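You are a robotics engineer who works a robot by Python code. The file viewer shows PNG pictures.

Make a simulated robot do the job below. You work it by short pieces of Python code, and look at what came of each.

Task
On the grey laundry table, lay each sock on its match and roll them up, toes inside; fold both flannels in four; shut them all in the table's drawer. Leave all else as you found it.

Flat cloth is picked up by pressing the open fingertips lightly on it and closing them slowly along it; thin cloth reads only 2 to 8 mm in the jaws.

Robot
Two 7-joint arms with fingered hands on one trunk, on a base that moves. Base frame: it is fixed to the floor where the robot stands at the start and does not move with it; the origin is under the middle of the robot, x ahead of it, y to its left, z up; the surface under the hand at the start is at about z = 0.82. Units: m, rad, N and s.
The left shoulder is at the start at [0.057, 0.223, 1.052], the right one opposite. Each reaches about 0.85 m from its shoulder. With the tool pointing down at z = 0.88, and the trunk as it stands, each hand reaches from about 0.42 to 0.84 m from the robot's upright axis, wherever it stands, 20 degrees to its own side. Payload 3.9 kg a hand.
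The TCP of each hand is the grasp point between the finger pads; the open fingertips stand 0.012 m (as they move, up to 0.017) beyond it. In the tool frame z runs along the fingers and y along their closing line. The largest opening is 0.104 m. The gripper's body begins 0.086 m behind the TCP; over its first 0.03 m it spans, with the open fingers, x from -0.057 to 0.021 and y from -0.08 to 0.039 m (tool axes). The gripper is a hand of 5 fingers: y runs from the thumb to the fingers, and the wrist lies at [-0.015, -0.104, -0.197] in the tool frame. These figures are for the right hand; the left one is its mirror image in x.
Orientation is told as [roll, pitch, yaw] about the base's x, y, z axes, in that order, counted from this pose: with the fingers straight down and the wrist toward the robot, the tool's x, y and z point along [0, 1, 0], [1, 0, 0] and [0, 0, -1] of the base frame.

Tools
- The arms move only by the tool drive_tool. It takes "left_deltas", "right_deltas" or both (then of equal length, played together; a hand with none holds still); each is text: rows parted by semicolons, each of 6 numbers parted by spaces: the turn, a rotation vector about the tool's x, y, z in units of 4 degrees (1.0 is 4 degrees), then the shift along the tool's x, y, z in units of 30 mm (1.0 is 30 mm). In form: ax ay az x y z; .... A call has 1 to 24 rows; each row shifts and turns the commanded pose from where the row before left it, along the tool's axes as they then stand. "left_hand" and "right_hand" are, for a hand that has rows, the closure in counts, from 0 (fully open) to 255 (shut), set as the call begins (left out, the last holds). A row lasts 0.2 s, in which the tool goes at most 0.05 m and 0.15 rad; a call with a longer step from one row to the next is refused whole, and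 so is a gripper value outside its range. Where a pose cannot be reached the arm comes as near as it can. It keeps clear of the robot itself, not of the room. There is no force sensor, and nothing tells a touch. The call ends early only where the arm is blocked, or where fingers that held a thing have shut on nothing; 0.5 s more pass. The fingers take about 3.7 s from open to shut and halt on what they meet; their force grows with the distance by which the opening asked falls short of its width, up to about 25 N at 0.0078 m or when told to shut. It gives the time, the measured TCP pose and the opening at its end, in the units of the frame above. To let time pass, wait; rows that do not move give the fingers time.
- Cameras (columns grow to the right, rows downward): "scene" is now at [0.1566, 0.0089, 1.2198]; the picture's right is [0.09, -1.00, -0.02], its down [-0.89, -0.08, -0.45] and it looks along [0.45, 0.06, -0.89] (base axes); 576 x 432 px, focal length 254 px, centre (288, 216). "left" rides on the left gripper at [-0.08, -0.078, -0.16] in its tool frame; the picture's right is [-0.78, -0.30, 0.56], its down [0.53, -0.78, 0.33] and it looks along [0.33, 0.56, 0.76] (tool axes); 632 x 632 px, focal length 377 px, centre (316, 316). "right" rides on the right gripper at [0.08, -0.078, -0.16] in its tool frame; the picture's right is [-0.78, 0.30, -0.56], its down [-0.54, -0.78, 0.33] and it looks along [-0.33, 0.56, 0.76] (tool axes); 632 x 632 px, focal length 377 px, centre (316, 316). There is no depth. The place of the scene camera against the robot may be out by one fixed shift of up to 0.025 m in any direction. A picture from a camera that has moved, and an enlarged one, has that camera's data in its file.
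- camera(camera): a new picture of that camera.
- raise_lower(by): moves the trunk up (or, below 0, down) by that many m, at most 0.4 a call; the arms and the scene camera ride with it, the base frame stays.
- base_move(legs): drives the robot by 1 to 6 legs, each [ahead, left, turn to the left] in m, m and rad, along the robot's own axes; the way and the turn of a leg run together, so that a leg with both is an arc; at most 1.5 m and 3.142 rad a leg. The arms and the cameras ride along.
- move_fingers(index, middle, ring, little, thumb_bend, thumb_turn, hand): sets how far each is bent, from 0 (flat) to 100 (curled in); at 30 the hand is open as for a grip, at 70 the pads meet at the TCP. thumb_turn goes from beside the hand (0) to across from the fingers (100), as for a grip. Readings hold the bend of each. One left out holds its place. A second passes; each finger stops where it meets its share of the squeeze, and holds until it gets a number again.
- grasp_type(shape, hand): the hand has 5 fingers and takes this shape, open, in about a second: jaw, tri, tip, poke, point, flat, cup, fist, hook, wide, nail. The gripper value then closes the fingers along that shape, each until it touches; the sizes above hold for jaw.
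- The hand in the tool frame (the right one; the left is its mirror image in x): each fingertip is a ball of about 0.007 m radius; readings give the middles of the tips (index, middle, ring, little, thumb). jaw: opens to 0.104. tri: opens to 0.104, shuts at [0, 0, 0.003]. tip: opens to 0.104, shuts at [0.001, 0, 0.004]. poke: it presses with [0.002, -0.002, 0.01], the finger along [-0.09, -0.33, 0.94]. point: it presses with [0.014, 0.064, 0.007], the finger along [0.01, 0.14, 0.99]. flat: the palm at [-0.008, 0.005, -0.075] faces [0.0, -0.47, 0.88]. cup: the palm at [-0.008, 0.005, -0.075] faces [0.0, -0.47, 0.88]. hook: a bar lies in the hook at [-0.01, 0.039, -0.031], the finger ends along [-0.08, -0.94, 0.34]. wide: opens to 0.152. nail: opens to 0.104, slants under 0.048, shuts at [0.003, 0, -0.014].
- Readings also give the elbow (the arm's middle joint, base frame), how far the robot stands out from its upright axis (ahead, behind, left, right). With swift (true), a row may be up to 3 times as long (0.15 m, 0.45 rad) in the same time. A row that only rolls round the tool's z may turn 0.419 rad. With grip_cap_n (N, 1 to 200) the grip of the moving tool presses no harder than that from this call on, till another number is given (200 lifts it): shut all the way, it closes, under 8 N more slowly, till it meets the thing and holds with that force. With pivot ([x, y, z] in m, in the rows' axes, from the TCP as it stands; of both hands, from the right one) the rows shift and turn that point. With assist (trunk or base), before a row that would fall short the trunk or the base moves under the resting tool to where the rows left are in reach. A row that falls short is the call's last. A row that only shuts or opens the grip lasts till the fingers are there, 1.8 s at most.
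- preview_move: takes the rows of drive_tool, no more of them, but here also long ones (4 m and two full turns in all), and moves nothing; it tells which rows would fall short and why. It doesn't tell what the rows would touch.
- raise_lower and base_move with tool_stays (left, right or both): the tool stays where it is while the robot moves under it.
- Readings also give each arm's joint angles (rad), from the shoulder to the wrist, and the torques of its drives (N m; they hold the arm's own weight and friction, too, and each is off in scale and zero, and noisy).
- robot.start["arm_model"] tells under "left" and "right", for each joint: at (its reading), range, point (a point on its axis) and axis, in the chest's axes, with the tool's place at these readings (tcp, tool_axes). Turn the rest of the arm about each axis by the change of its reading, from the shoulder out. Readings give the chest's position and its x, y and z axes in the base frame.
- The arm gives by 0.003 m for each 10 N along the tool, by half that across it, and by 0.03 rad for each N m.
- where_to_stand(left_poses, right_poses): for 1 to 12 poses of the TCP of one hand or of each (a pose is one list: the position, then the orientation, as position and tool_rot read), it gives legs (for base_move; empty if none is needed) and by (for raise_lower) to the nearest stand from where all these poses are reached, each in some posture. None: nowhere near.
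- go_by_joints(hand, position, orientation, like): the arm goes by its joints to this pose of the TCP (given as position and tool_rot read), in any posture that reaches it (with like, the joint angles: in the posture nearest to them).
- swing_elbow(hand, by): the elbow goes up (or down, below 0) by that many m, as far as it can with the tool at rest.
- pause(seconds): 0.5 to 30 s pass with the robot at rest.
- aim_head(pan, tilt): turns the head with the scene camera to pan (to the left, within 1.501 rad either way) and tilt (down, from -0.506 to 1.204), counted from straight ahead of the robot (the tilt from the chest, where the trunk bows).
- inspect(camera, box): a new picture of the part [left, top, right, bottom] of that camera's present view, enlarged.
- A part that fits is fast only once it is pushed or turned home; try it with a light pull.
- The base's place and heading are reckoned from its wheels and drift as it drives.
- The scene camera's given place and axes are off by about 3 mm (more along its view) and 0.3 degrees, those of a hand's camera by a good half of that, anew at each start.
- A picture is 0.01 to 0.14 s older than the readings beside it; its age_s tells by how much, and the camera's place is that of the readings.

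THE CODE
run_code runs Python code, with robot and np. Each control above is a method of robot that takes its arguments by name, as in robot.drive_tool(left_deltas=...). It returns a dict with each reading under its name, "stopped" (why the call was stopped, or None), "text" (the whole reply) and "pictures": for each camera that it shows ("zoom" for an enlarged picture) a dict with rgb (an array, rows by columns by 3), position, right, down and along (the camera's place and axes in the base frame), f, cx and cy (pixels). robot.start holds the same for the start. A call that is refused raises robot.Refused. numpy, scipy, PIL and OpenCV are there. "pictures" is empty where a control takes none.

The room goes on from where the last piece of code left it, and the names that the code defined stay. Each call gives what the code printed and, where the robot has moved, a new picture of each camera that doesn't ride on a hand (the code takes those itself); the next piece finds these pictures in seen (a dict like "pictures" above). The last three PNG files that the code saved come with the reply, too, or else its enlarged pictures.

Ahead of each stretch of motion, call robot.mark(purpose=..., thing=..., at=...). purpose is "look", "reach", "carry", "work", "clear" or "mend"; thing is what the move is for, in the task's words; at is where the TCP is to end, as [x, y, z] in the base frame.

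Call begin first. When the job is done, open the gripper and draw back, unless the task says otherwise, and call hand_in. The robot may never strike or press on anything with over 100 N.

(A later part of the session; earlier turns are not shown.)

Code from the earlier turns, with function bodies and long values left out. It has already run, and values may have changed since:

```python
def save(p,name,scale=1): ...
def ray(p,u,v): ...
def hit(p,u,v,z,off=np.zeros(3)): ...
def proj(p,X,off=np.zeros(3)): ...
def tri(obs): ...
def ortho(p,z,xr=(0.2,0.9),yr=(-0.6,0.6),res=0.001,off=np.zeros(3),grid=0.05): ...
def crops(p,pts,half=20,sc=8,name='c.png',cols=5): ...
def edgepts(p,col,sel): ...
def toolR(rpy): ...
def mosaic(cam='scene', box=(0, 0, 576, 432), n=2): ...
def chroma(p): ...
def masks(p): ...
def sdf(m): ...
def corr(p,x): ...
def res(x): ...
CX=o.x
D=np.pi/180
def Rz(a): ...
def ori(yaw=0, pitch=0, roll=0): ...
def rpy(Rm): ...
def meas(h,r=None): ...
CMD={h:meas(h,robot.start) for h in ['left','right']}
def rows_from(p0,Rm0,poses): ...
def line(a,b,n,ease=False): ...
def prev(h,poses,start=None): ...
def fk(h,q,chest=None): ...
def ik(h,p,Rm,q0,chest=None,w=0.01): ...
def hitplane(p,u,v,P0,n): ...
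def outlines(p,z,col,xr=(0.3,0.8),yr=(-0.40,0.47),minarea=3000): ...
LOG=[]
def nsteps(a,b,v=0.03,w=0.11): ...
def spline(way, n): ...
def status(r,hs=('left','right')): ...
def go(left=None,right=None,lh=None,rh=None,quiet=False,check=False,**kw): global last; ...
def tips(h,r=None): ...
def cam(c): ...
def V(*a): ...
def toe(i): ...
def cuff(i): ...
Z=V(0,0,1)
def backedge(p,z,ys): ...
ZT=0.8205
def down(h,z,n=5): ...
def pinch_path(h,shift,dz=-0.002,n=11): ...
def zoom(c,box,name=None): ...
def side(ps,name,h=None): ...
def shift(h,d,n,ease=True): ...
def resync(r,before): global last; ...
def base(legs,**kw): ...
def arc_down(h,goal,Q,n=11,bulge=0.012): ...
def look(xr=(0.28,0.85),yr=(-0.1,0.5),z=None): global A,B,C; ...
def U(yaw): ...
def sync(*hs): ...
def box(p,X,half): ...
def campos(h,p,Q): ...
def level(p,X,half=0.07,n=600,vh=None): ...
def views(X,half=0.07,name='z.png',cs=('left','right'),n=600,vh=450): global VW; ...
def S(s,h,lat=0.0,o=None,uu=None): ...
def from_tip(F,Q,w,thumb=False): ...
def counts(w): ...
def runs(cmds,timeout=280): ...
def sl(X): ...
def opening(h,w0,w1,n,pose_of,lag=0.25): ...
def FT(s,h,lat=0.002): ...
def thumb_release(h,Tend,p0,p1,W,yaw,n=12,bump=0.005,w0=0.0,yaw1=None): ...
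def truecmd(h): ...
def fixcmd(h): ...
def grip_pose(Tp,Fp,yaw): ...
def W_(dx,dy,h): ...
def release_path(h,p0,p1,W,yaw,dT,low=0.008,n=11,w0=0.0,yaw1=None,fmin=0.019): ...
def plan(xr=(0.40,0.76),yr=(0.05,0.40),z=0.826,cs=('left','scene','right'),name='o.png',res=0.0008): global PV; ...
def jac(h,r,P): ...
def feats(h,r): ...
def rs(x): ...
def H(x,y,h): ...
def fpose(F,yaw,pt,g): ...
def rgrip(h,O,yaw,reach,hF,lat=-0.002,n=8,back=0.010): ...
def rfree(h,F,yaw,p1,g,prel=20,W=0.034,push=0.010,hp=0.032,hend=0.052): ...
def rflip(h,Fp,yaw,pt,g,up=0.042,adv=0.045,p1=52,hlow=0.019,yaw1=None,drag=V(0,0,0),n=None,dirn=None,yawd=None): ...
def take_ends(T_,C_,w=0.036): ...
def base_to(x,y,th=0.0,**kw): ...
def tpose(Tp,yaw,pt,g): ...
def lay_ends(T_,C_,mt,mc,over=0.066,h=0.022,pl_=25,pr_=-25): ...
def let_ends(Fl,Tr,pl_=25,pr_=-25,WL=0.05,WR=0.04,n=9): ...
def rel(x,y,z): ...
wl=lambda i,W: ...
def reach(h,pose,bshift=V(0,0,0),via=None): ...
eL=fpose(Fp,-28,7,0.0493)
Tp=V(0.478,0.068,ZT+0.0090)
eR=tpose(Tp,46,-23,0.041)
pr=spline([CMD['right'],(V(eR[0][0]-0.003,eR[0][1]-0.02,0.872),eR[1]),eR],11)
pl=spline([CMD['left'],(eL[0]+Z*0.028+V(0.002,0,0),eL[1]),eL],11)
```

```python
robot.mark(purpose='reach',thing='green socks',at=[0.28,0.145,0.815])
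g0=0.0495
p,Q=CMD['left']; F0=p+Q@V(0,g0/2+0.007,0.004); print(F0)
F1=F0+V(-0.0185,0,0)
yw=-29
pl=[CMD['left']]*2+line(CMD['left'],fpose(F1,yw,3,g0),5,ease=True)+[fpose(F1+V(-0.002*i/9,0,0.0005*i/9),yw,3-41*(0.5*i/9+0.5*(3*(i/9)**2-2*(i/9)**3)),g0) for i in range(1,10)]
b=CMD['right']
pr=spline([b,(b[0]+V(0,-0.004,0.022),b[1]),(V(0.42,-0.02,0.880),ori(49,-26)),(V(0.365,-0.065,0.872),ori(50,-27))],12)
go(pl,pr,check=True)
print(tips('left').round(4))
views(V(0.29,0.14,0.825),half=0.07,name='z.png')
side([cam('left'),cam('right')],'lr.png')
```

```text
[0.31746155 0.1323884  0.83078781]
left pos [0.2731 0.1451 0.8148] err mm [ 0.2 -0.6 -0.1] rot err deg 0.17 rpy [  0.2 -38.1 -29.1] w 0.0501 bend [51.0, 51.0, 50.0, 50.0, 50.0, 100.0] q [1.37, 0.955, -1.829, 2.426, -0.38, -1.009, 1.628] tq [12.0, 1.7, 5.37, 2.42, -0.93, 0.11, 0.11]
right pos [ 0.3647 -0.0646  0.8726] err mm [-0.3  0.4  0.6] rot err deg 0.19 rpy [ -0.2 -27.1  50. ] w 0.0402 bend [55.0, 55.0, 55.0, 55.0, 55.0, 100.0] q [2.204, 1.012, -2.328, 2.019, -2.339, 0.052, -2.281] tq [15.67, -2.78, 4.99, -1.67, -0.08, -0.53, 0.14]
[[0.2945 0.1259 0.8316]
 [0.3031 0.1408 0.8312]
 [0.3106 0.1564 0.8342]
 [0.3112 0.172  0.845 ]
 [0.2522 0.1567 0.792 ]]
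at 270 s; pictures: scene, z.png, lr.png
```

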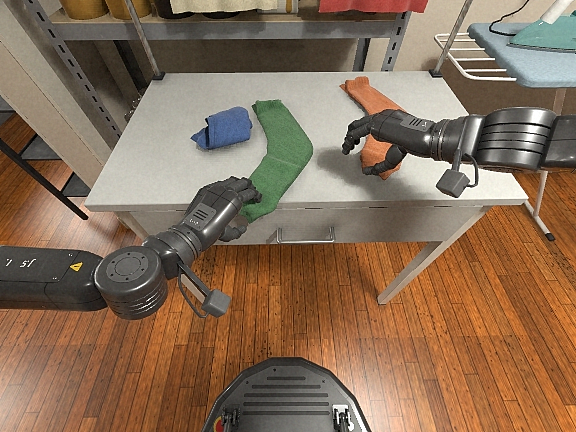

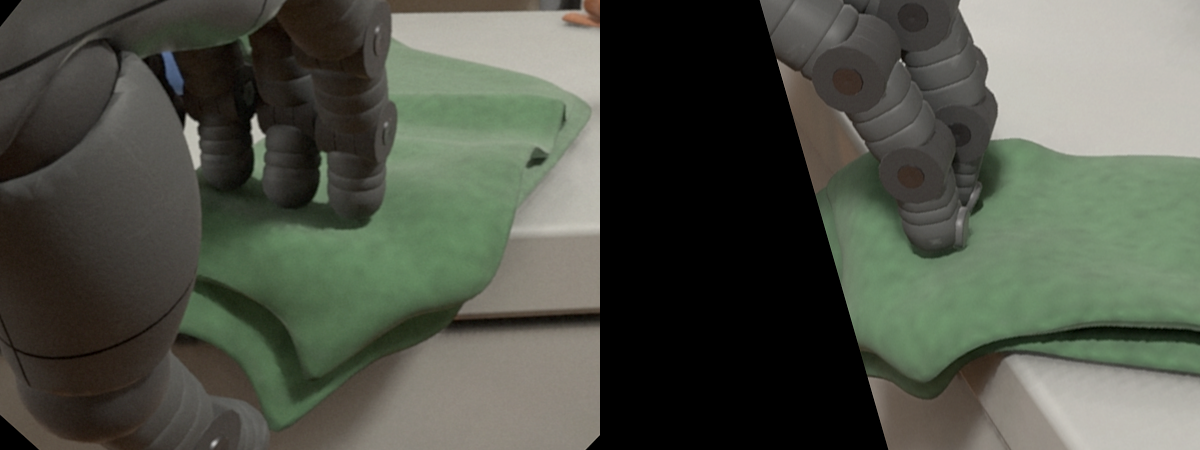

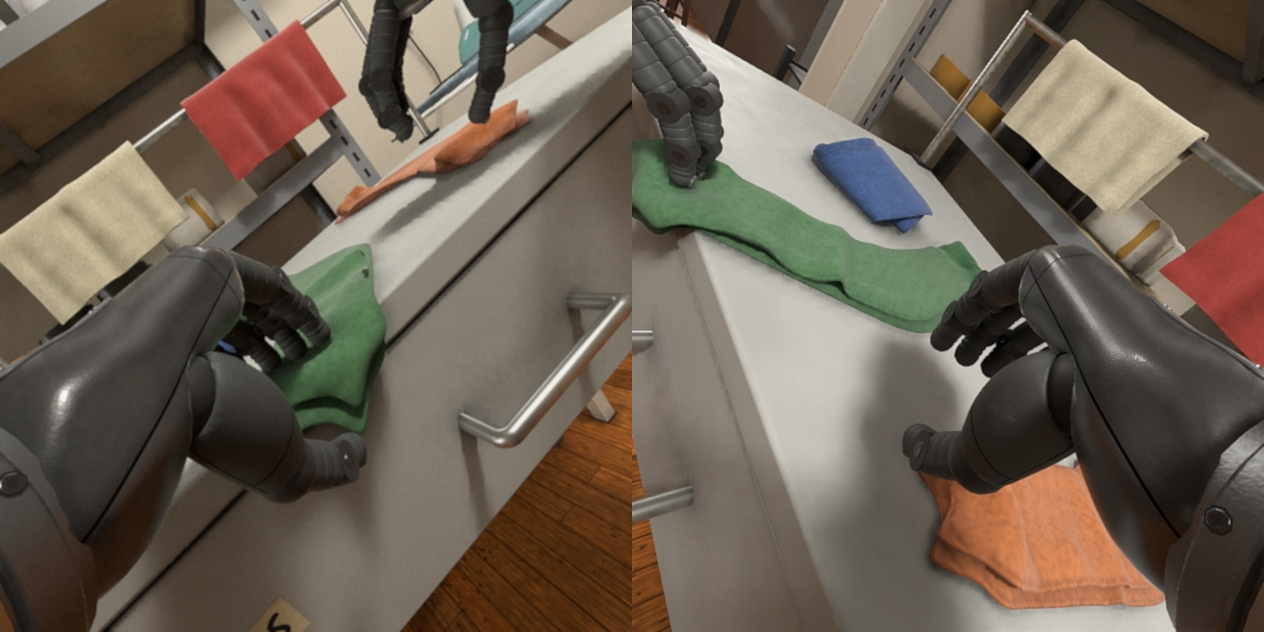

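```python
DR1={'left':corr(mosaic('left',(0,0,632,632),2),np.zeros(6)),'right':cam('right'),'scene':corr(mosaic(),CX)}
views(V(0.275,0.14,0.812),half=0.05,name='z.png',cs=('left','scene'),n=600,vh=600)
for c in VW:
    print(c,[proj(VW[c],x).round(0) for x in tips('left')], VW[c]['position'])
```

```text
left [array([373., 151.]), array([285., 140.]), array([199., 115.]), array([110.,  57.]), array([203., 481.])] [0.0945 0.1523 0.8935]
scene [array([414., 156.]), array([339., 100.]), array([261.,  37.]), array([170., -27.]), array([169., 455.])] [-0.00360893  0.06489768  1.21319752]
at 270 s; pictures: z.png
```

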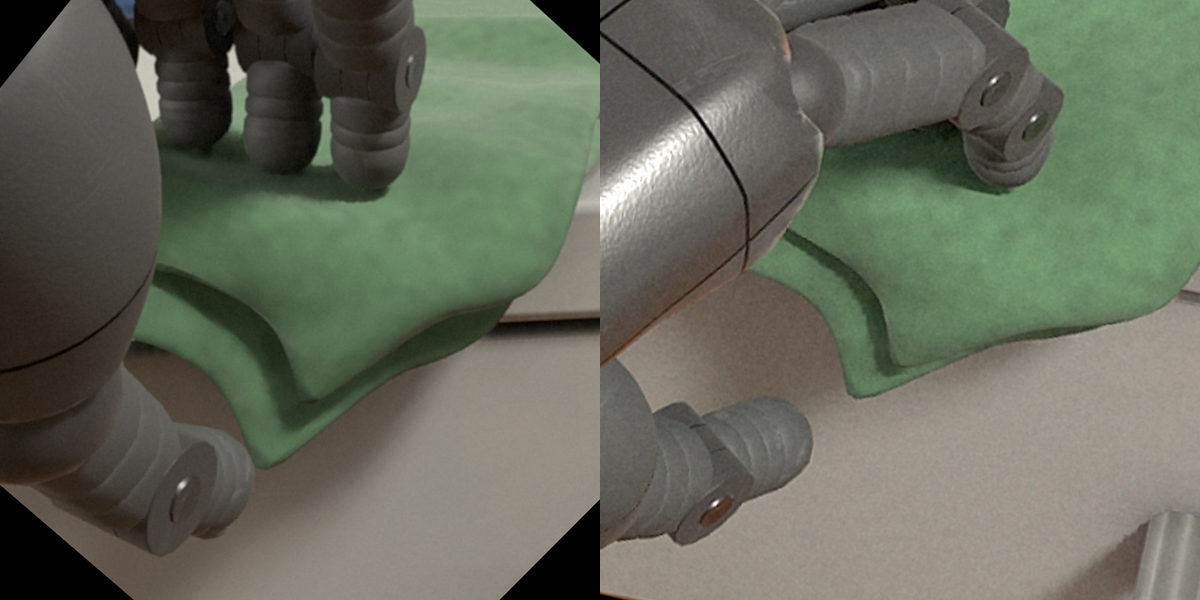

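```python
def T2(a,b,ca='left',cb='scene'):
    X,e=tri([ray(VW[ca],*a),ray(VW[cb],*b)]); return X,e
Fm=tips('left')[:2].mean(0); uu=U(-29)
for n,a,b in [('lower tip',(264,468),(255,396)),('top tip',(313,402),(298,365)),('lower notch',(170,352),(195,285)),('top notch',(225,292),(250,268)),('thumb',(203,485),(168,445)),('index',(370,155),(407,148))]:
    X,e=T2(a,b); d=X-Fm; print(n,X.round(4),np.round(e,4),'s,lat,h',round(d@uu,4),round(d@V(-uu[1],uu[0],0),4),round(X[2]-ZT,4))
print(tips('left')[4]-Fm, (tips('left')[4]-Fm)@uu)
```

```text
lower tip [0.2745 0.1473 0.7802] [0.0009 0.0009] s,lat,h -0.028 0.0004 -0.0403
top tip [0.2737 0.139  0.7939] [0.0012 0.0012] s,lat,h -0.0247 -0.0072 -0.0266
lower notch [0.2827 0.1616 0.799 ] [0.0008 0.0008] s,lat,h -0.0278 0.0169 -0.0215
top notch [0.2803 0.1513 0.8111] [0.0012 0.0012] s,lat,h -0.0249 0.0067 -0.0094
thumb [0.2552 0.1573 0.7895] [0.0006 0.0006] s,lat,h -0.0497 -0.0001 -0.031
index [0.2962 0.1268 0.8305] [0.0007 0.0007] s,lat,h 0.0009 -0.0069 0.01
[-0.04663339  0.02332612 -0.03939444] -0.05209520536540891
at 270 s; pictures: none, as the robot has not moved
```

```python
p,Q=CMD['left']; F0=p+Q@V(0,g0/2+0.007,0.004)
F1=F0+U(-29)*0.013+Z*(-0.0004)
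pl=line(CMD['left'],fpose(F1,-29,-44,g0),6,ease=True)
go(pl,check=True)
print(tips('left').round(4))
views(V(0.28,0.14,0.812),half=0.05,name='z.png',cs=('left','scene'),n=600,vh=600)
side([cam('left'),cam('right')],'lr.png')
```

```text
left pos [0.2864 0.1378 0.812 ] err mm [ 0.5 -0.7  0.3] rot err deg 0.26 rpy [  0.  -44.2 -29.1] w 0.0501 bend [51.0, 51.0, 50.0, 50.0, 50.0, 100.0] q [1.283, 0.93, -1.803, 2.356, -0.578, -0.988, 1.716] tq [11.19, 1.08, 5.43, 2.25, -1.06, -0.12, 0.13]
[[0.3061 0.1195 0.8317]
 [0.3147 0.1344 0.8313]
 [0.322  0.1502 0.8342]
 [0.3217 0.1664 0.8441]
 [0.2677 0.1481 0.7868]]
at 272 s; pictures: scene, z.png, lr.png
```

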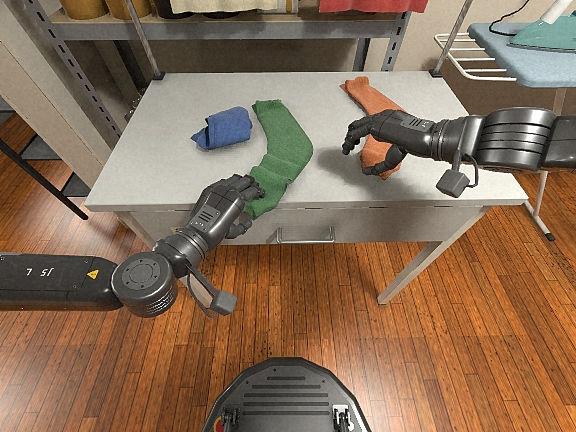

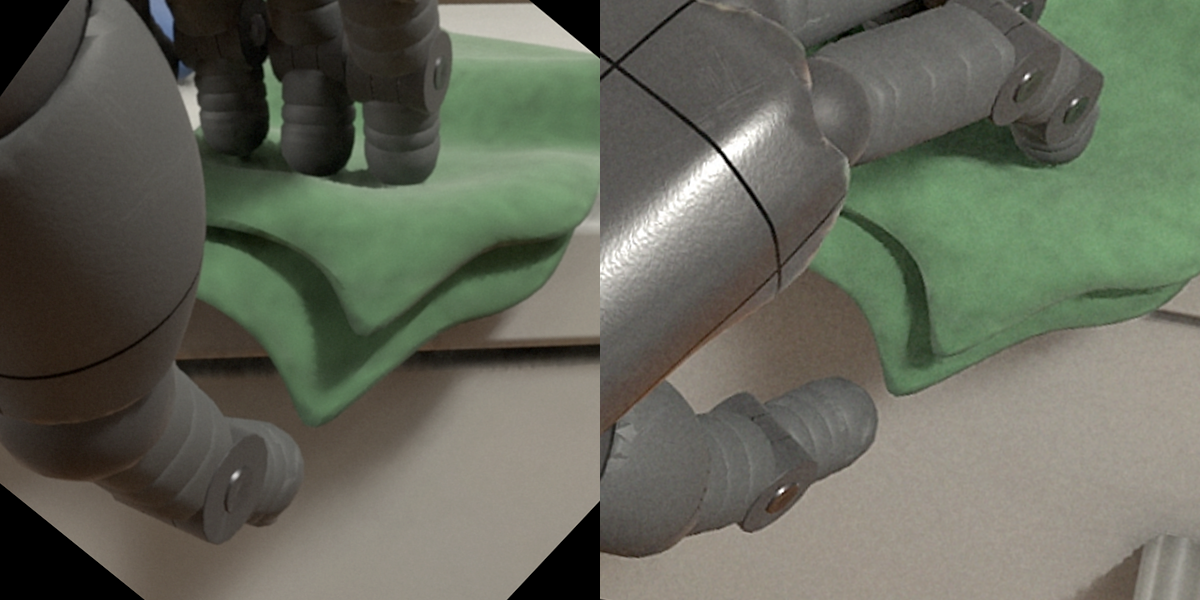

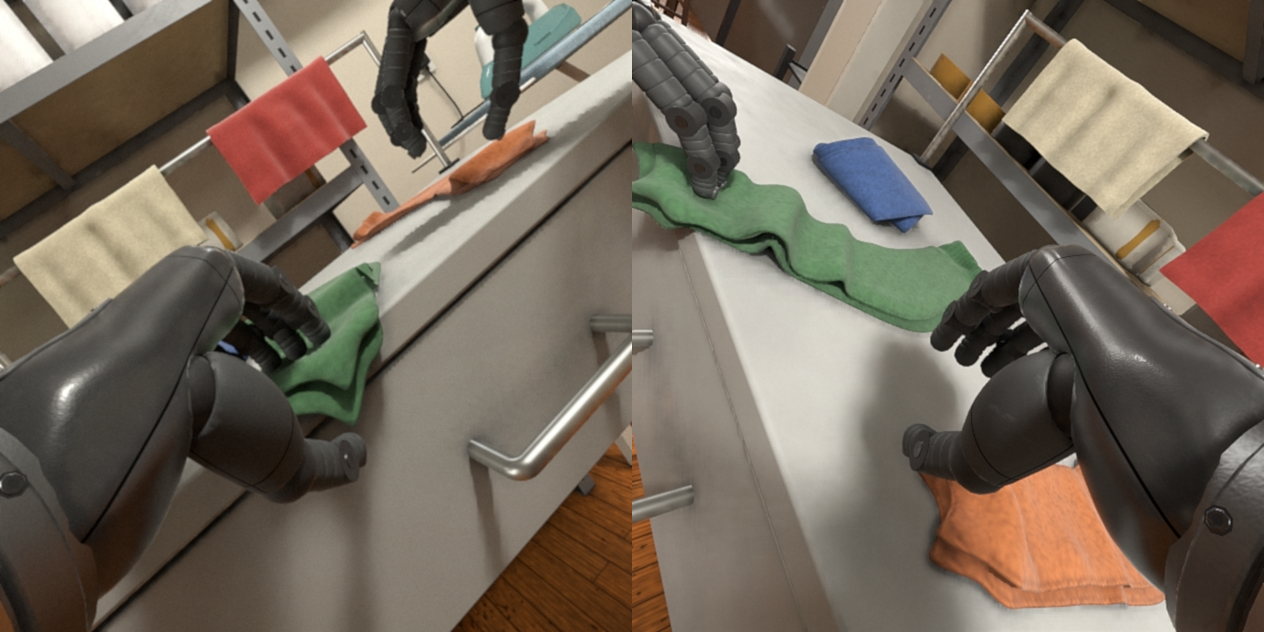

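```python
Fm=tips('left')[:2].mean(0)
for n,a,b in [('lower tip',(314,426),(295,393)),('top tip',(364,334),(338,355)),('lower notch',(235,320),(240,275)),('top notch',(275,243),(288,240)),('thumb',(262,470),(236,422)),('thumb joint dot',(236,480),(181,500)),('index',(403,152),(452,124)),('lower right corner',(545,275),(560,305))]:
    X,e=T2(a,b); d=X-Fm; print(n,X.round(4),np.round(e,4),'s,lat,h',round(d@uu,4),round(d@V(-uu[1],uu[0],0),4),round(X[2]-ZT,4))
# table slab: top edge / bottom edge lines in the left picture
L=cam('left'); save(zoom('left',(330,200,632,502)),'z0.png')
Zm=zoom('left',(330,200,632,502)); print(Zm['rgb'].shape)
for x in (0.292,0.295,0.298):
    print(x,[proj(Zm,V(x+0.031*(0.15-y),y,ZT)).round(0) for y in (0.08,0.0)])
```

```text
lower tip [0.2747 0.1387 0.7917] [0.0009 0.0009] s,lat,h -0.0369 -0.007 -0.0288
top tip [0.2725 0.1308 0.8089] [0.0008 0.0008] s,lat,h -0.035 -0.015 -0.0116
lower notch [0.2861 0.1516 0.8066] [0.0006 0.0006] s,lat,h -0.0332 0.0097 -0.0139
top notch [0.2856 0.1437 0.8203] [0.0002 0.0002] s,lat,h -0.0298 0.0027 -0.0002
thumb [0.2699 0.1478 0.7862] [0.001 0.001] s,lat,h -0.0456 -0.0014 -0.0343
thumb joint dot [0.2462 0.1511 0.7968] [0.0003 0.0003] s,lat,h -0.0679 -0.01 -0.0237
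index [0.3072 0.1204 0.8315] [0.0008 0.0008] s,lat,h 0.0004 -0.0073 0.011
lower right corner [0.2888 0.0972 0.8132] [0.0007 0.0007] s,lat,h -0.0045 -0.0365 -0.0073
(632, 632, 3)
0.292 [array([129., 218.]), array([333.,  42.])]
0.295 [array([124., 218.]), array([326.,  45.])]
0.298 [array([119., 218.]), array([319.,  47.])]
at 272 s; pictures: z0.png
```

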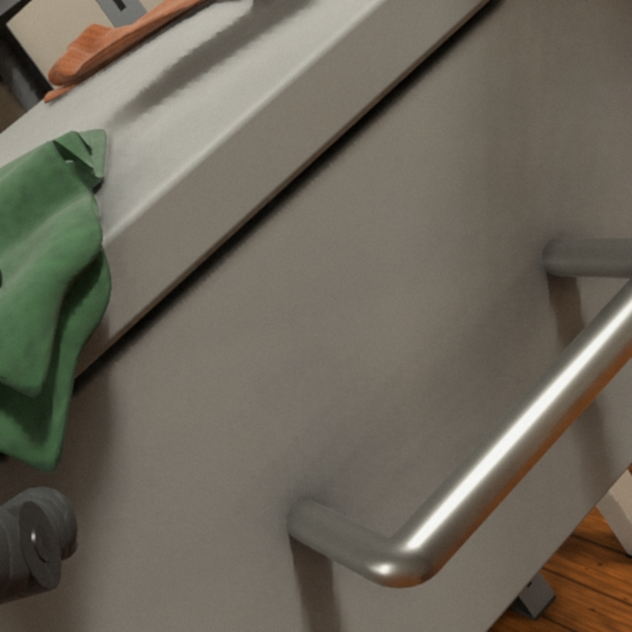

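```python
robot.mark(purpose='reach',thing='green socks',at=[0.305,0.122,0.85])
p,Q=CMD['left']; F0=p+Q@V(0,g0/2+0.007,0.004)
way=[CMD['left'],fpose(F0+V(-0.001,-0.002,0),-29,-53,g0),tpose(H(0.2850,0.136,-0.0385),-29,-54,g0)]
A=spline(way,6)
print([ (p+Q@V(0,-g0/2-0.007,0.003)-Z*ZT).round(4) for p,Q in A],[round((p+Q@V(0,g0/2+0.007,0.004))[2]-ZT,4) for p,Q in A])
B=spline([A[-1],tpose(H(0.2775,0.137,-0.028),-29,-52,g0),tpose(H(0.272,0.138,-0.015),-29,-50,g0),tpose(H(0.273,0.137,-0.004),-29,-47,g0)],8)
print(prev('left',A+B,CMD['left'])[:300])
```

```text
[array([ 0.2683,  0.1482, -0.0349]), array([ 0.2693,  0.1473, -0.037 ]), array([ 0.2708,  0.1457, -0.0386]), array([ 0.2726,  0.1437, -0.0395]), array([ 0.2775,  0.1403, -0.0394]), array([ 0.285 ,  0.136 , -0.0385])] [np.float64(0.0096), np.float64(0.0092), np.float64(0.0094), np.float64(0.0101), np.float64(0.0111), np.float64(0.0123)]
every row is in reach
left fingertips at the last pose, as now bent (base frame): [[0.309, 0.11, 0.863], [0.317, 0.125, 0.863], [0.324, 0.141, 0.866], [0.324, 0.157, 0.876], [0.272, 0.137, 0.816]]
at 272 s; pictures: scene
```

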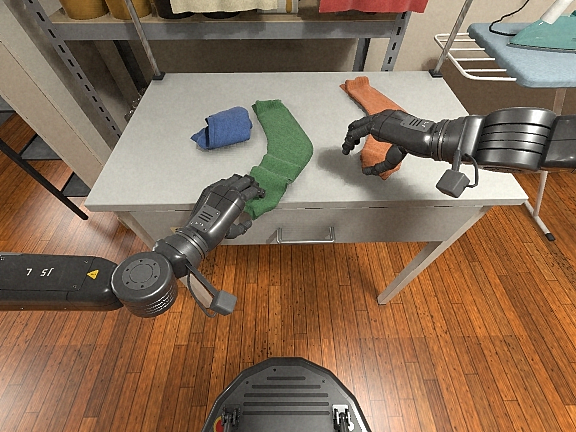

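```python
A=[fpose(V(F0[0],F0[1],ZT+0.0113)+V(-0.001,-0.002,0)*i/3,-29,-44-9*i/3,g0) for i in (1,2,3)]
A+=line(A[-1],tpose(H(0.2845,0.136,-0.0380),-29,-54,g0),3,ease=True)
go(A,check=True)
print(tips('left').round(4))
views(V(0.28,0.14,0.805),half=0.05,name='z.png',cs=('left','scene'),n=600,vh=600)
```

```text
left pos [0.2993 0.1276 0.8102] err mm [ 0.6 -0.5  0.3] rot err deg 0.19 rpy [  0.3 -53.9 -29.3] w 0.0501 bend [51.0, 51.0, 50.0, 50.0, 50.0, 100.0] q [1.175, 0.881, -1.789, 2.248, -0.89, -1.004, 1.871] tq [11.58, 1.35, 5.44, 3.34, -0.93, -0.38, 0.04]
[[0.3157 0.1111 0.834 ]
 [0.3244 0.1259 0.8337]
 [0.3312 0.1419 0.8363]
 [0.3295 0.1588 0.8448]
 [0.2846 0.1357 0.7817]]
at 274 s; pictures: scene, z.png
```

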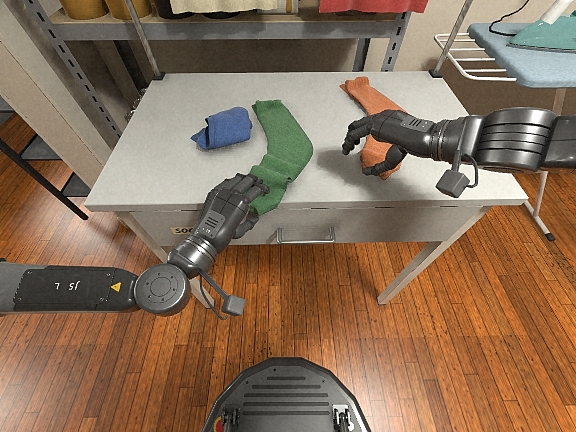

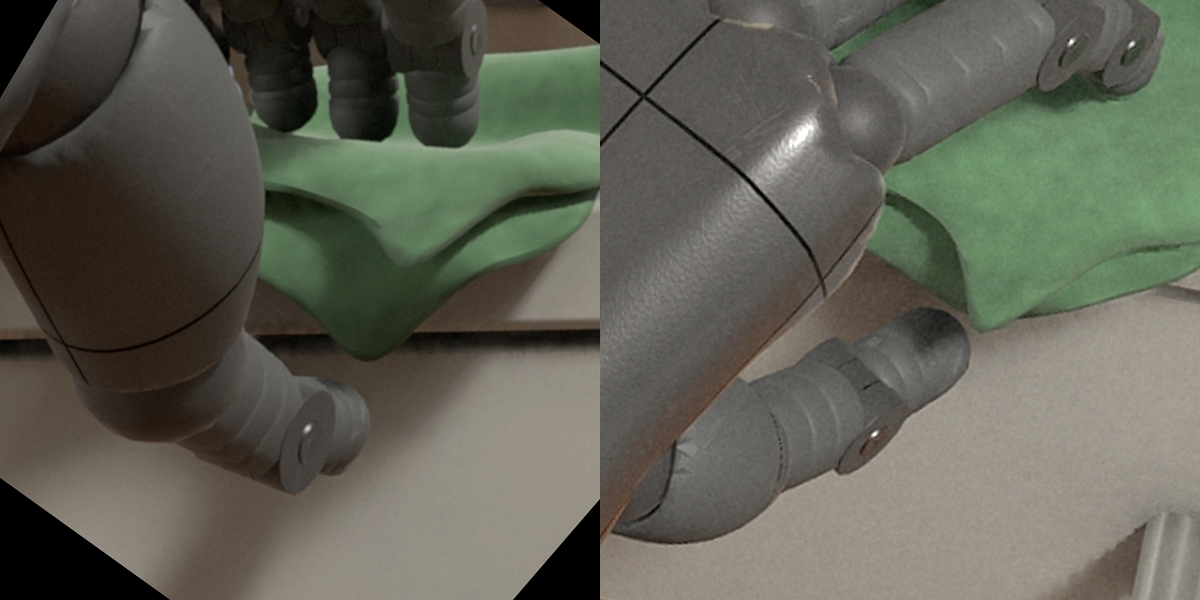

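```python
Fm=tips('left')[:2].mean(0)
for n,a,b in [('top tip',(403,264),(380,331)),('top notch',(320,197),(335,235)),('lower notch',(290,305),(300,268)),('thumb',(328,425),(327,348))]:
    X,e=T2(a,b); d=X-Fm; print(n,X.round(4),np.round(e,4),'h',round(X[2]-ZT,4))
o,d=ray(VW['left'],370,360)
for x in (0.275,0.28,0.285,0.29):
    X=o+d*(x-o[0])/d[0]; print(X.round(4),round(X[2]-ZT,4),proj(VW['scene'],X).round(0))
Rr=cam('right'); print(proj(Rr,V(0.28,0.13,0.80)))
save(zoom('right',(0,130,180,310)),'z0.png')
```

```text
top tip [0.272  0.1241 0.8126] [0.0003 0.0003] h -0.0079
top notch [0.2826 0.1357 0.8217] [0.0009 0.0009] h 0.0012
lower notch [0.2882 0.1419 0.8024] [0.0003 0.0003] h -0.0181
thumb [0.2877 0.136  0.7808] [0.0012 0.0012] h -0.0397
[0.275  0.1286 0.796 ] -0.0245 [358. 369.]
[0.28   0.1282 0.7946] -0.0259 [368. 350.]
[0.285  0.1278 0.7932] -0.0273 [377. 332.]
[0.29   0.1274 0.7919] -0.0286 [386. 314.]
[  6.18464851 205.40493352]
at 274 s; pictures: z0.png
```

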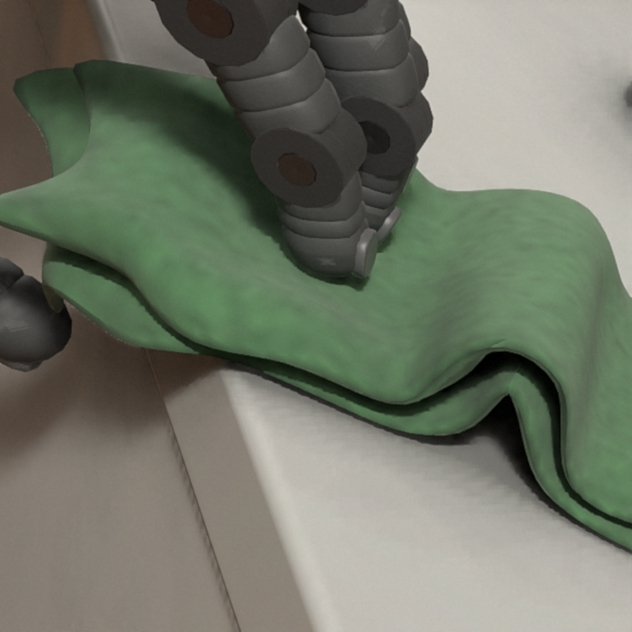

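```python
way=[CMD['left'],tpose(H(0.2860,0.1275,-0.0345),-29,-54,g0),tpose(H(0.2785,0.128,-0.0295),-29,-54,g0),tpose(H(0.2715,0.128,-0.022),-29,-53,g0),tpose(H(0.268,0.128,-0.012),-29,-52,g0)]
go(spline(way,8),check=True)
print(tips('left').round(4))
views(V(0.28,0.135,0.815),half=0.05,name='z.png',cs=('left','scene'),n=600,vh=600)
save(zoom('right',(0,110,180,290)),'z0.png')
```

```text
left pos [0.2838 0.1192 0.836 ] err mm [ 0.8 -0.5  0.6] rot err deg 0.32 rpy [ -0.1 -52.3 -28.9] w 0.0501 bend [51.0, 51.0, 50.0, 50.0, 50.0, 100.0] q [1.23, 0.876, -1.791, 2.358, -0.754, -1.065, 1.763] tq [11.67, 1.83, 5.25, 3.08, -1.06, -0.18, 0.06]
[[0.3009 0.1025 0.8591]
 [0.3096 0.1173 0.8588]
 [0.3164 0.1333 0.8614]
 [0.3149 0.1501 0.8701]
 [0.2684 0.1276 0.808 ]]
at 276 s; pictures: scene, z.png, z0.png
```

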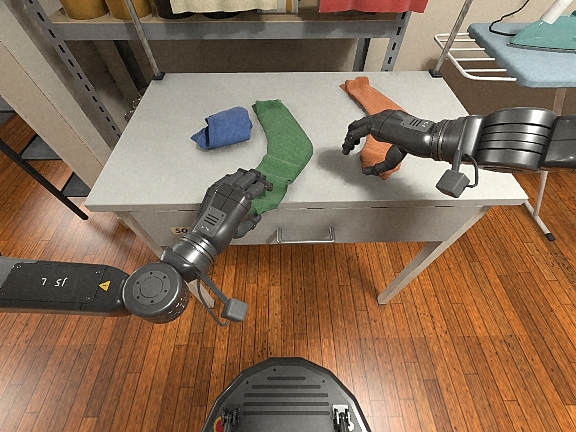

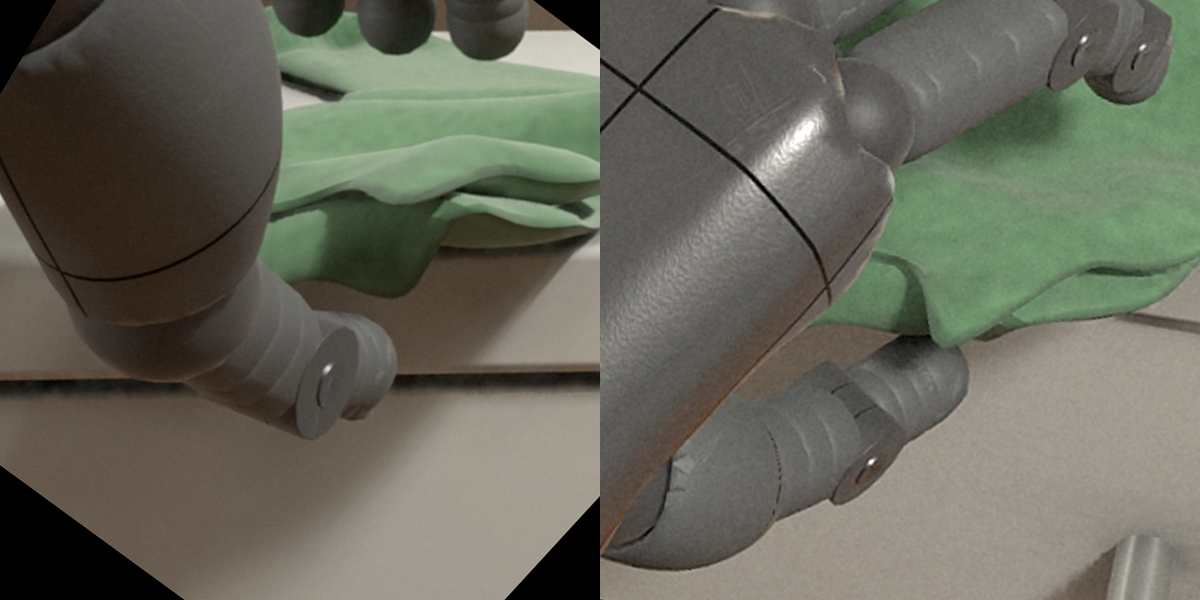

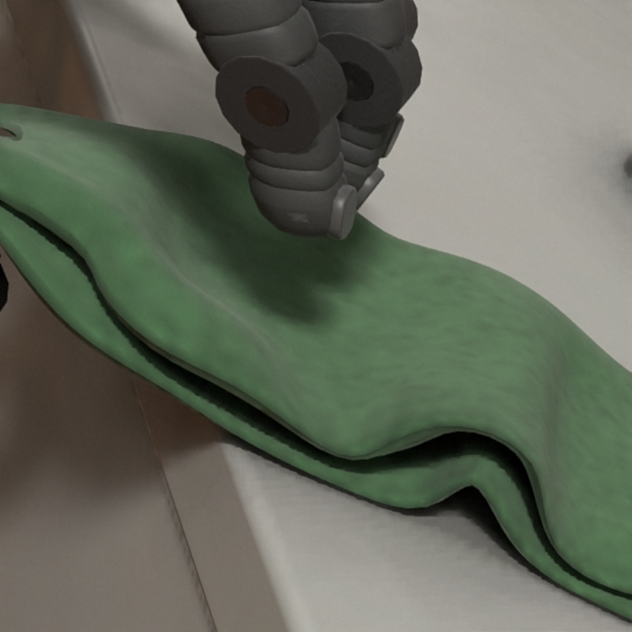

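```python
for n,a,b in [('top tip',(383,203),(343,345)),('top notch',(320,197),(305,258)),('lower tip',(392,295),(390,338)),('lower edge',(310,282),(280,328)),('thumb',(355,365),(328,372)),('lower right bend',(445,198),(425,310))]:
    X,e=T2(a,b); print(n,X.round(4),np.round(e,4),'h',round(X[2]-ZT,4))
side([cam('left'),cam('right')],'lr.png')
```

```text
top tip [0.258  0.1228 0.8364] [0.0001 0.0001] h 0.0159
top notch [0.2748 0.1324 0.8337] [0.0006 0.0006] h 0.0132
lower tip [0.2747 0.1192 0.8173] [0.0009 0.0009] h -0.0032
lower edge [0.2687 0.1345 0.8217] [0.0011 0.0011] h 0.0012
thumb [0.2722 0.1271 0.8067] [0.0012 0.0012] h -0.0138
lower right bend [0.269  0.1123 0.8346] [0.0005 0.0005] h 0.0141
at 276 s; pictures: lr.png
```

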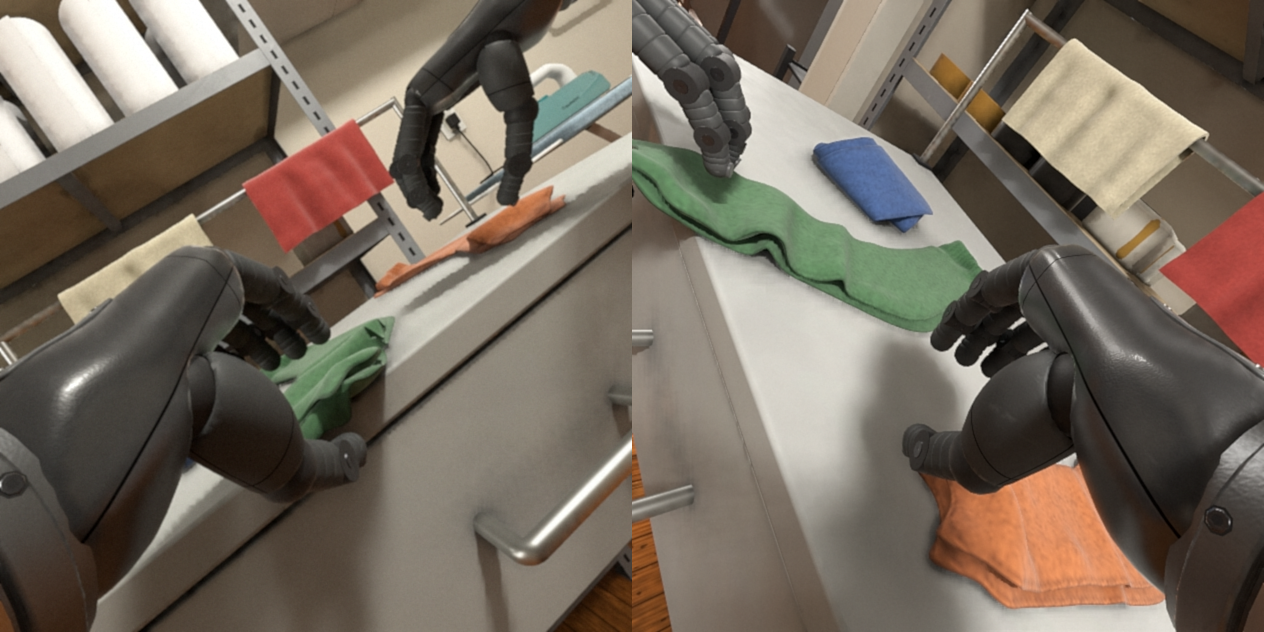

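```python
robot.mark(purpose='reach',thing='green socks',at=[0.29,0.118,0.838])
wc=lambda i,w0:max(0.004,w0-0.028*(0.2*i-0.1))
Tt=[H(0.2715,0.127,-0.009),H(0.276,0.1255,-0.0045),H(0.280,0.124,0.0),H(0.283,0.123,0.003)]+[H(0.283+0.003*k/6,0.123-0.002*k/6,0.003+0.007*k/6) for k in range(1,7)]
P=[tpose(Tt[i-1],-29,-52+12*i/10,wc(i,g0)) for i in range(1,11)]
go(P,None,255,check=True)
print(tips('left').round(4))
views(V(0.29,0.125,0.83),half=0.05,name='z.png',cs=('left','scene'),n=600,vh=600)
side([cam('left'),cam('right')],'lr.png')
```

```text
left pos [0.2905 0.1187 0.839 ] err mm [0.2 0.1 0.4] rot err deg 0.17 rpy [  0.1 -39.9 -29. ] w 0.0 bend [67.0, 71.0, 72.0, 72.0, 70.0, 100.0] q [1.398, 0.859, -1.761, 2.4, -0.295, -1.059, 1.59] tq [12.71, 0.36, 5.32, 2.17, -0.97, -0.04, 0.04]
[[0.2932 0.1097 0.8382]
 [0.3002 0.1266 0.8386]
 [0.3045 0.1427 0.8384]
 [0.3048 0.1589 0.8501]
 [0.284  0.1223 0.8271]]
at 279 s; pictures: scene, z.png, lr.png
```

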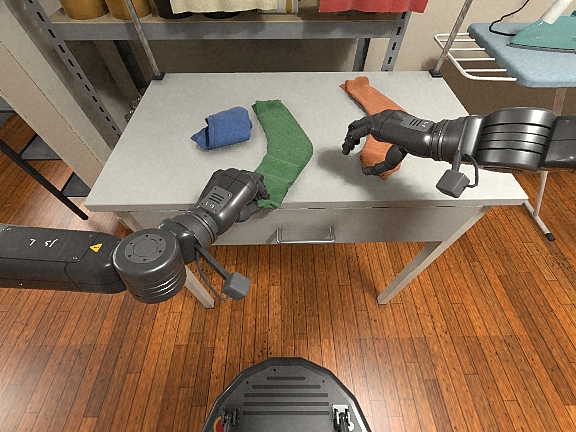

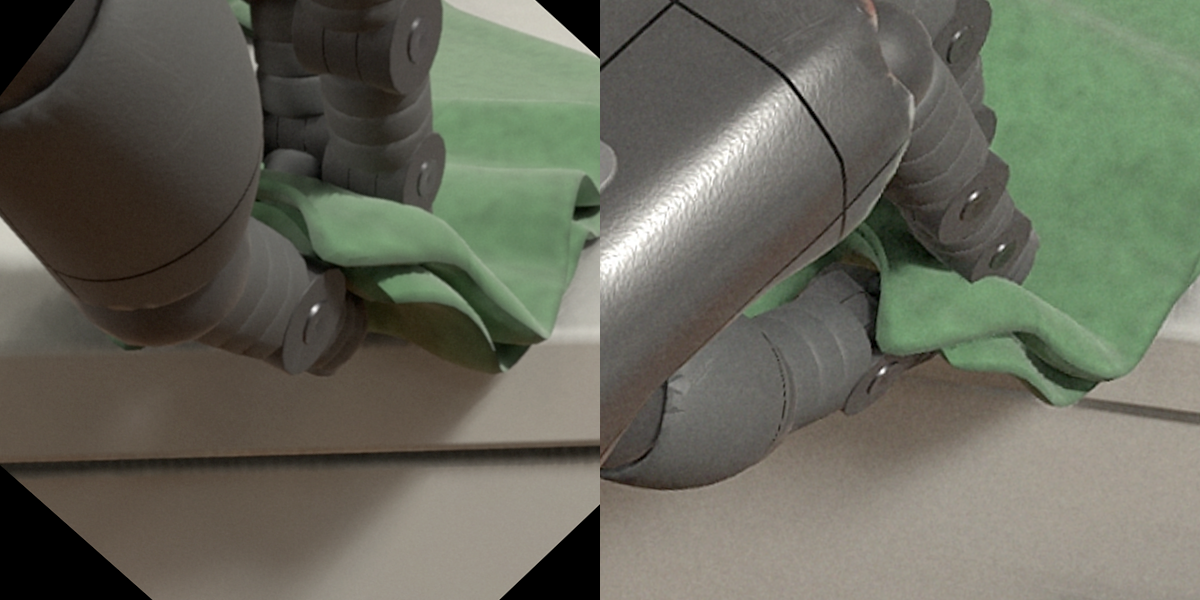

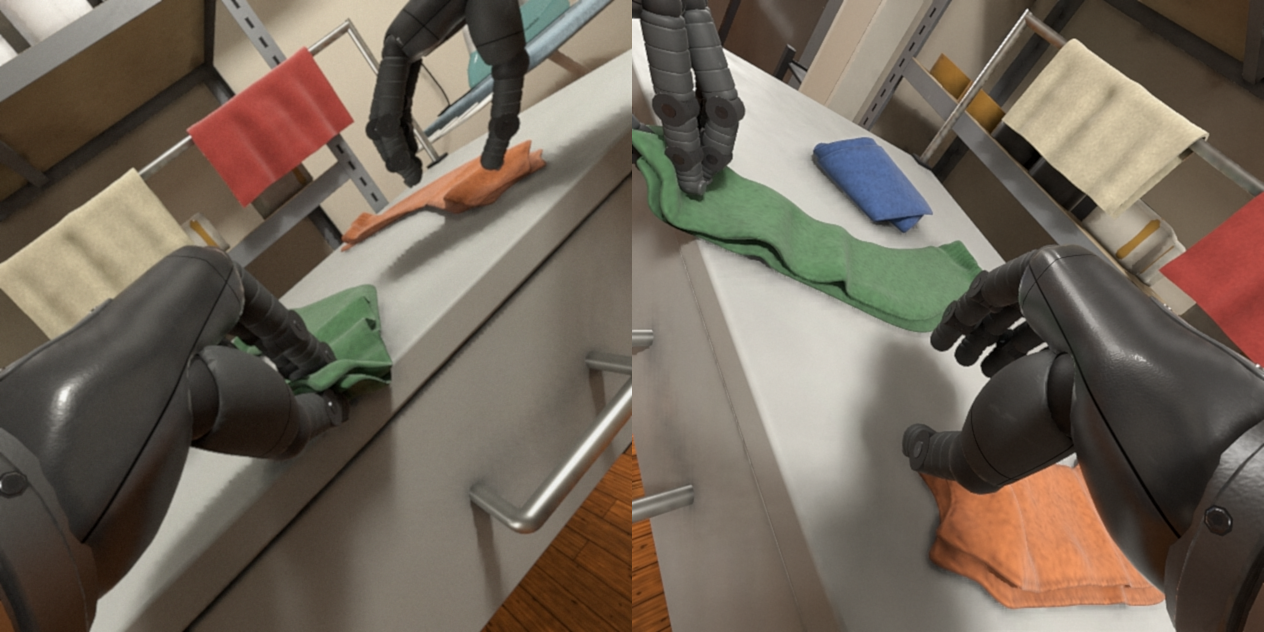

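```python
plan(xr=(0.25,0.68),yr=(-0.03,0.22),z=0.826,cs=('scene','right'),res=0.0005)
```

```text
at 279 s; pictures: o.png
```

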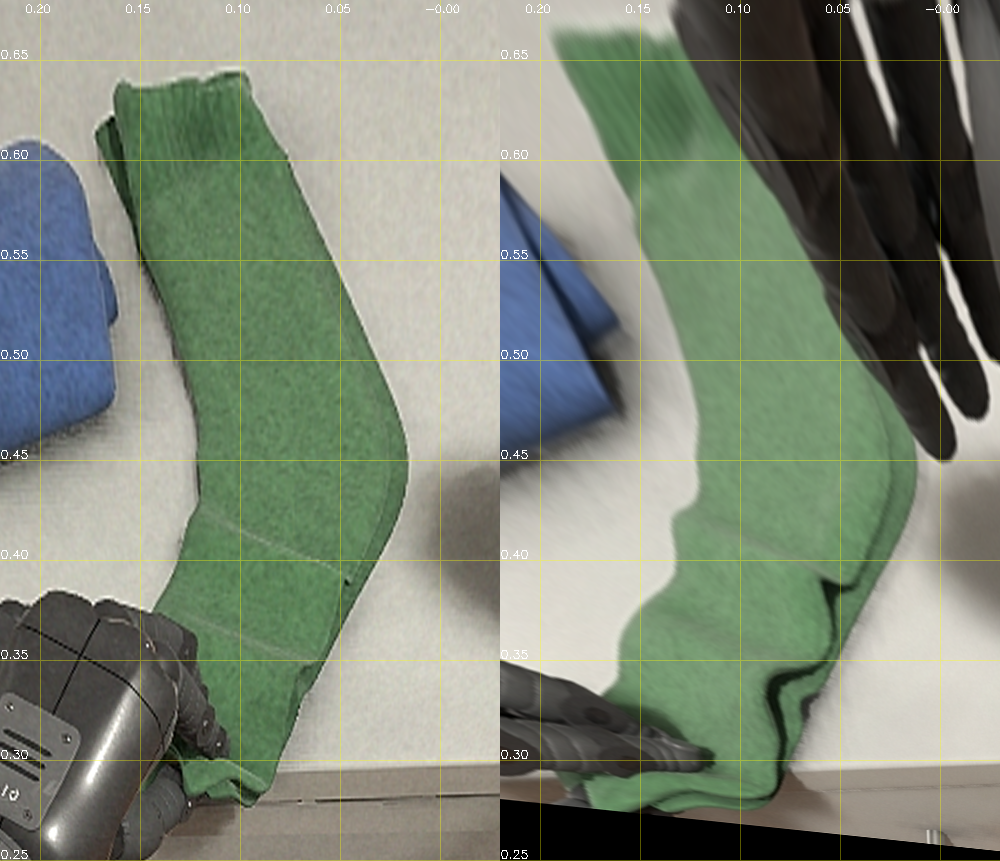

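```python
p,Q=CMD['left']; g=0.003; F0=p+Q@V(0,g/2+0.007,0.004); print(F0)
uu=U(-22); B_=V(F0[0],F0[1],ZT)
way=[CMD['left'],fpose(B_+uu*0.004+Z*0.043,-28,-16,g),fpose(B_+uu*0.036+Z*0.056,-27,12,g),fpose(B_+uu*0.068+Z*0.042,-26,31,g),fpose(B_+uu*0.079+Z*0.0255,-26,36,g)]
robot.mark(purpose='work',thing='green socks',at=[float(x) for x in way[-1][0]])
go(spline(way,16),check=True)
print(tips('left').round(4))
T0=V(0.302,0.125,0); u=U(-26); yw=-26
views(S(0.06,0.015),half=0.06,name='z.png')
plan(xr=(0.25,0.68),yr=(-0.03,0.22),z=0.826,cs=('left','scene'),res=0.0006)
```

```text
[0.29828715 0.11418912 0.84098274]
left pos [0.3677 0.0861 0.8543] err mm [ 0.2 -0.5  0.1] rot err deg 0.26 rpy [  0.2  36.1 -26. ] w 0.0 bend [66.0, 71.0, 72.0, 72.0, 70.0, 100.0] q [1.855, 0.145, -1.693, 1.143, 1.71, -1.51, 0.518] tq [20.11, 0.29, 6.02, -1.89, -0.05, 0.21, 0.1]
[[0.3657 0.0778 0.847 ]
 [0.3699 0.0926 0.8488]
 [0.3795 0.1113 0.8536]
 [0.3939 0.1212 0.8619]
 [0.3582 0.0886 0.8566]]
at 283 s; pictures: scene, z.png, o.png
```

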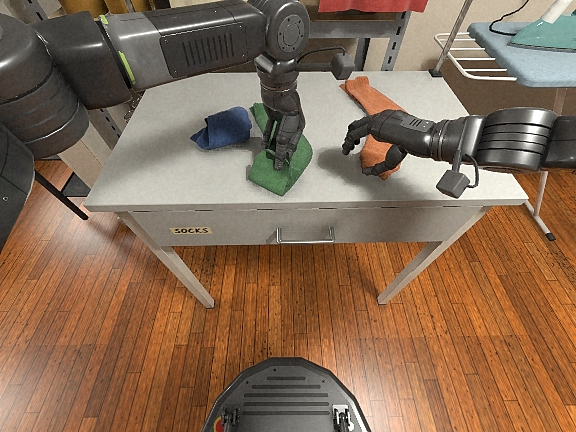

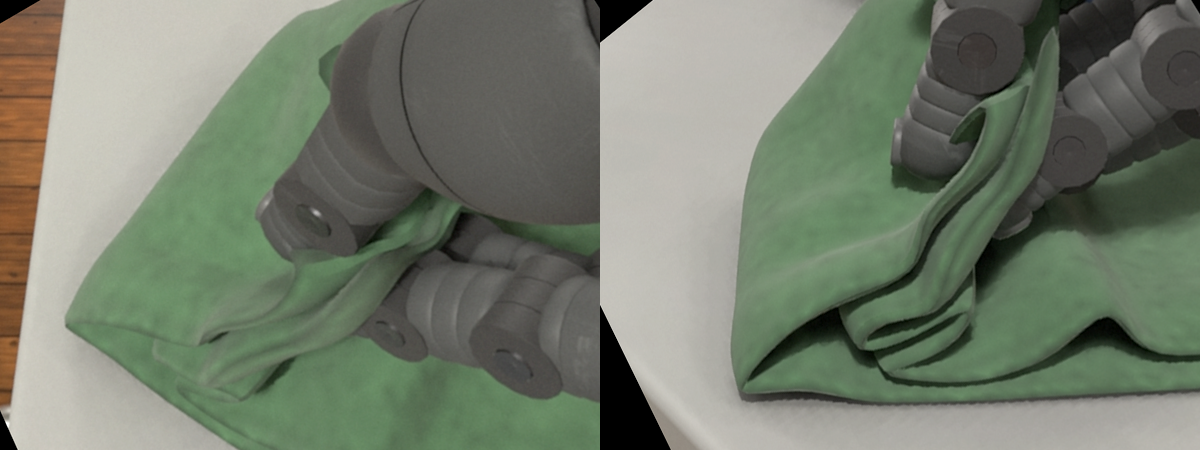

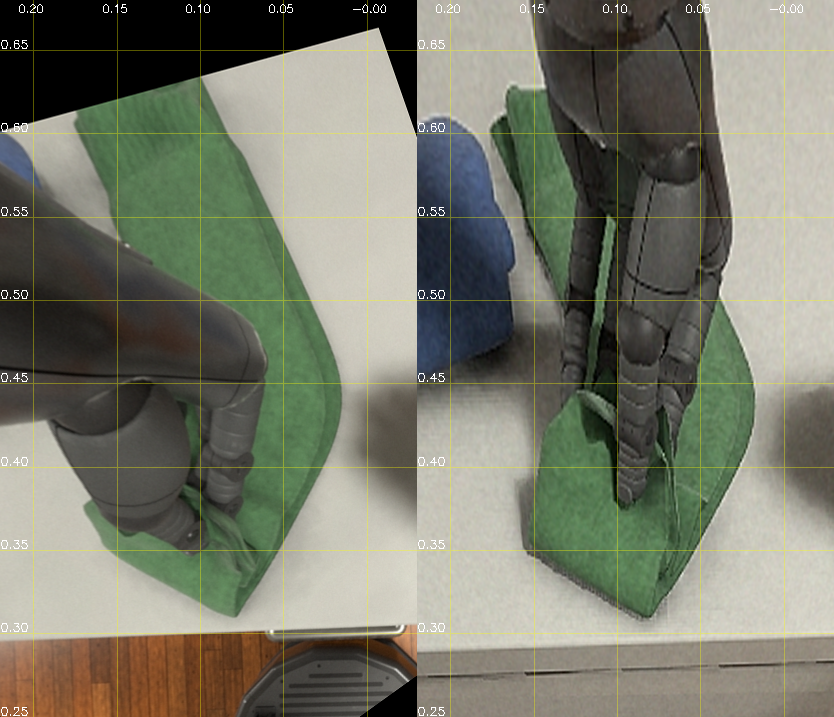

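```python
P=release_path('left',36,-5,0.033,-26,-u*0.012+Z*0.008,low=0.010,n=10)
go(P,None,counts(0.033),check=True)
print(tips('left').round(4))
views(S(0.06,0.015),half=0.06,name='z.png')
plan(xr=(0.25,0.68),yr=(-0.03,0.22),z=0.83,cs=('left','scene'),res=0.0006)
```

```text
left pos [0.3737 0.0819 0.8709] err mm [1.  0.3 0.8] rot err deg 0.35 rpy [  0.2  -5.2 -26.2] w 0.0345 bend [57.0, 57.0, 57.0, 57.0, 57.0, 100.0] q [1.908, 0.499, -1.752, 1.874, 1.028, -1.021, 1.115] tq [16.94, -0.12, 7.1, -1.57, -0.71, 0.51, 0.04]
[[0.393  0.0669 0.8691]
 [0.4004 0.0816 0.8684]
 [0.4074 0.0953 0.8722]
 [0.4151 0.1089 0.886 ]
 [0.3515 0.0925 0.8659]]
at 286 s; pictures: scene, z.png, o.png
```

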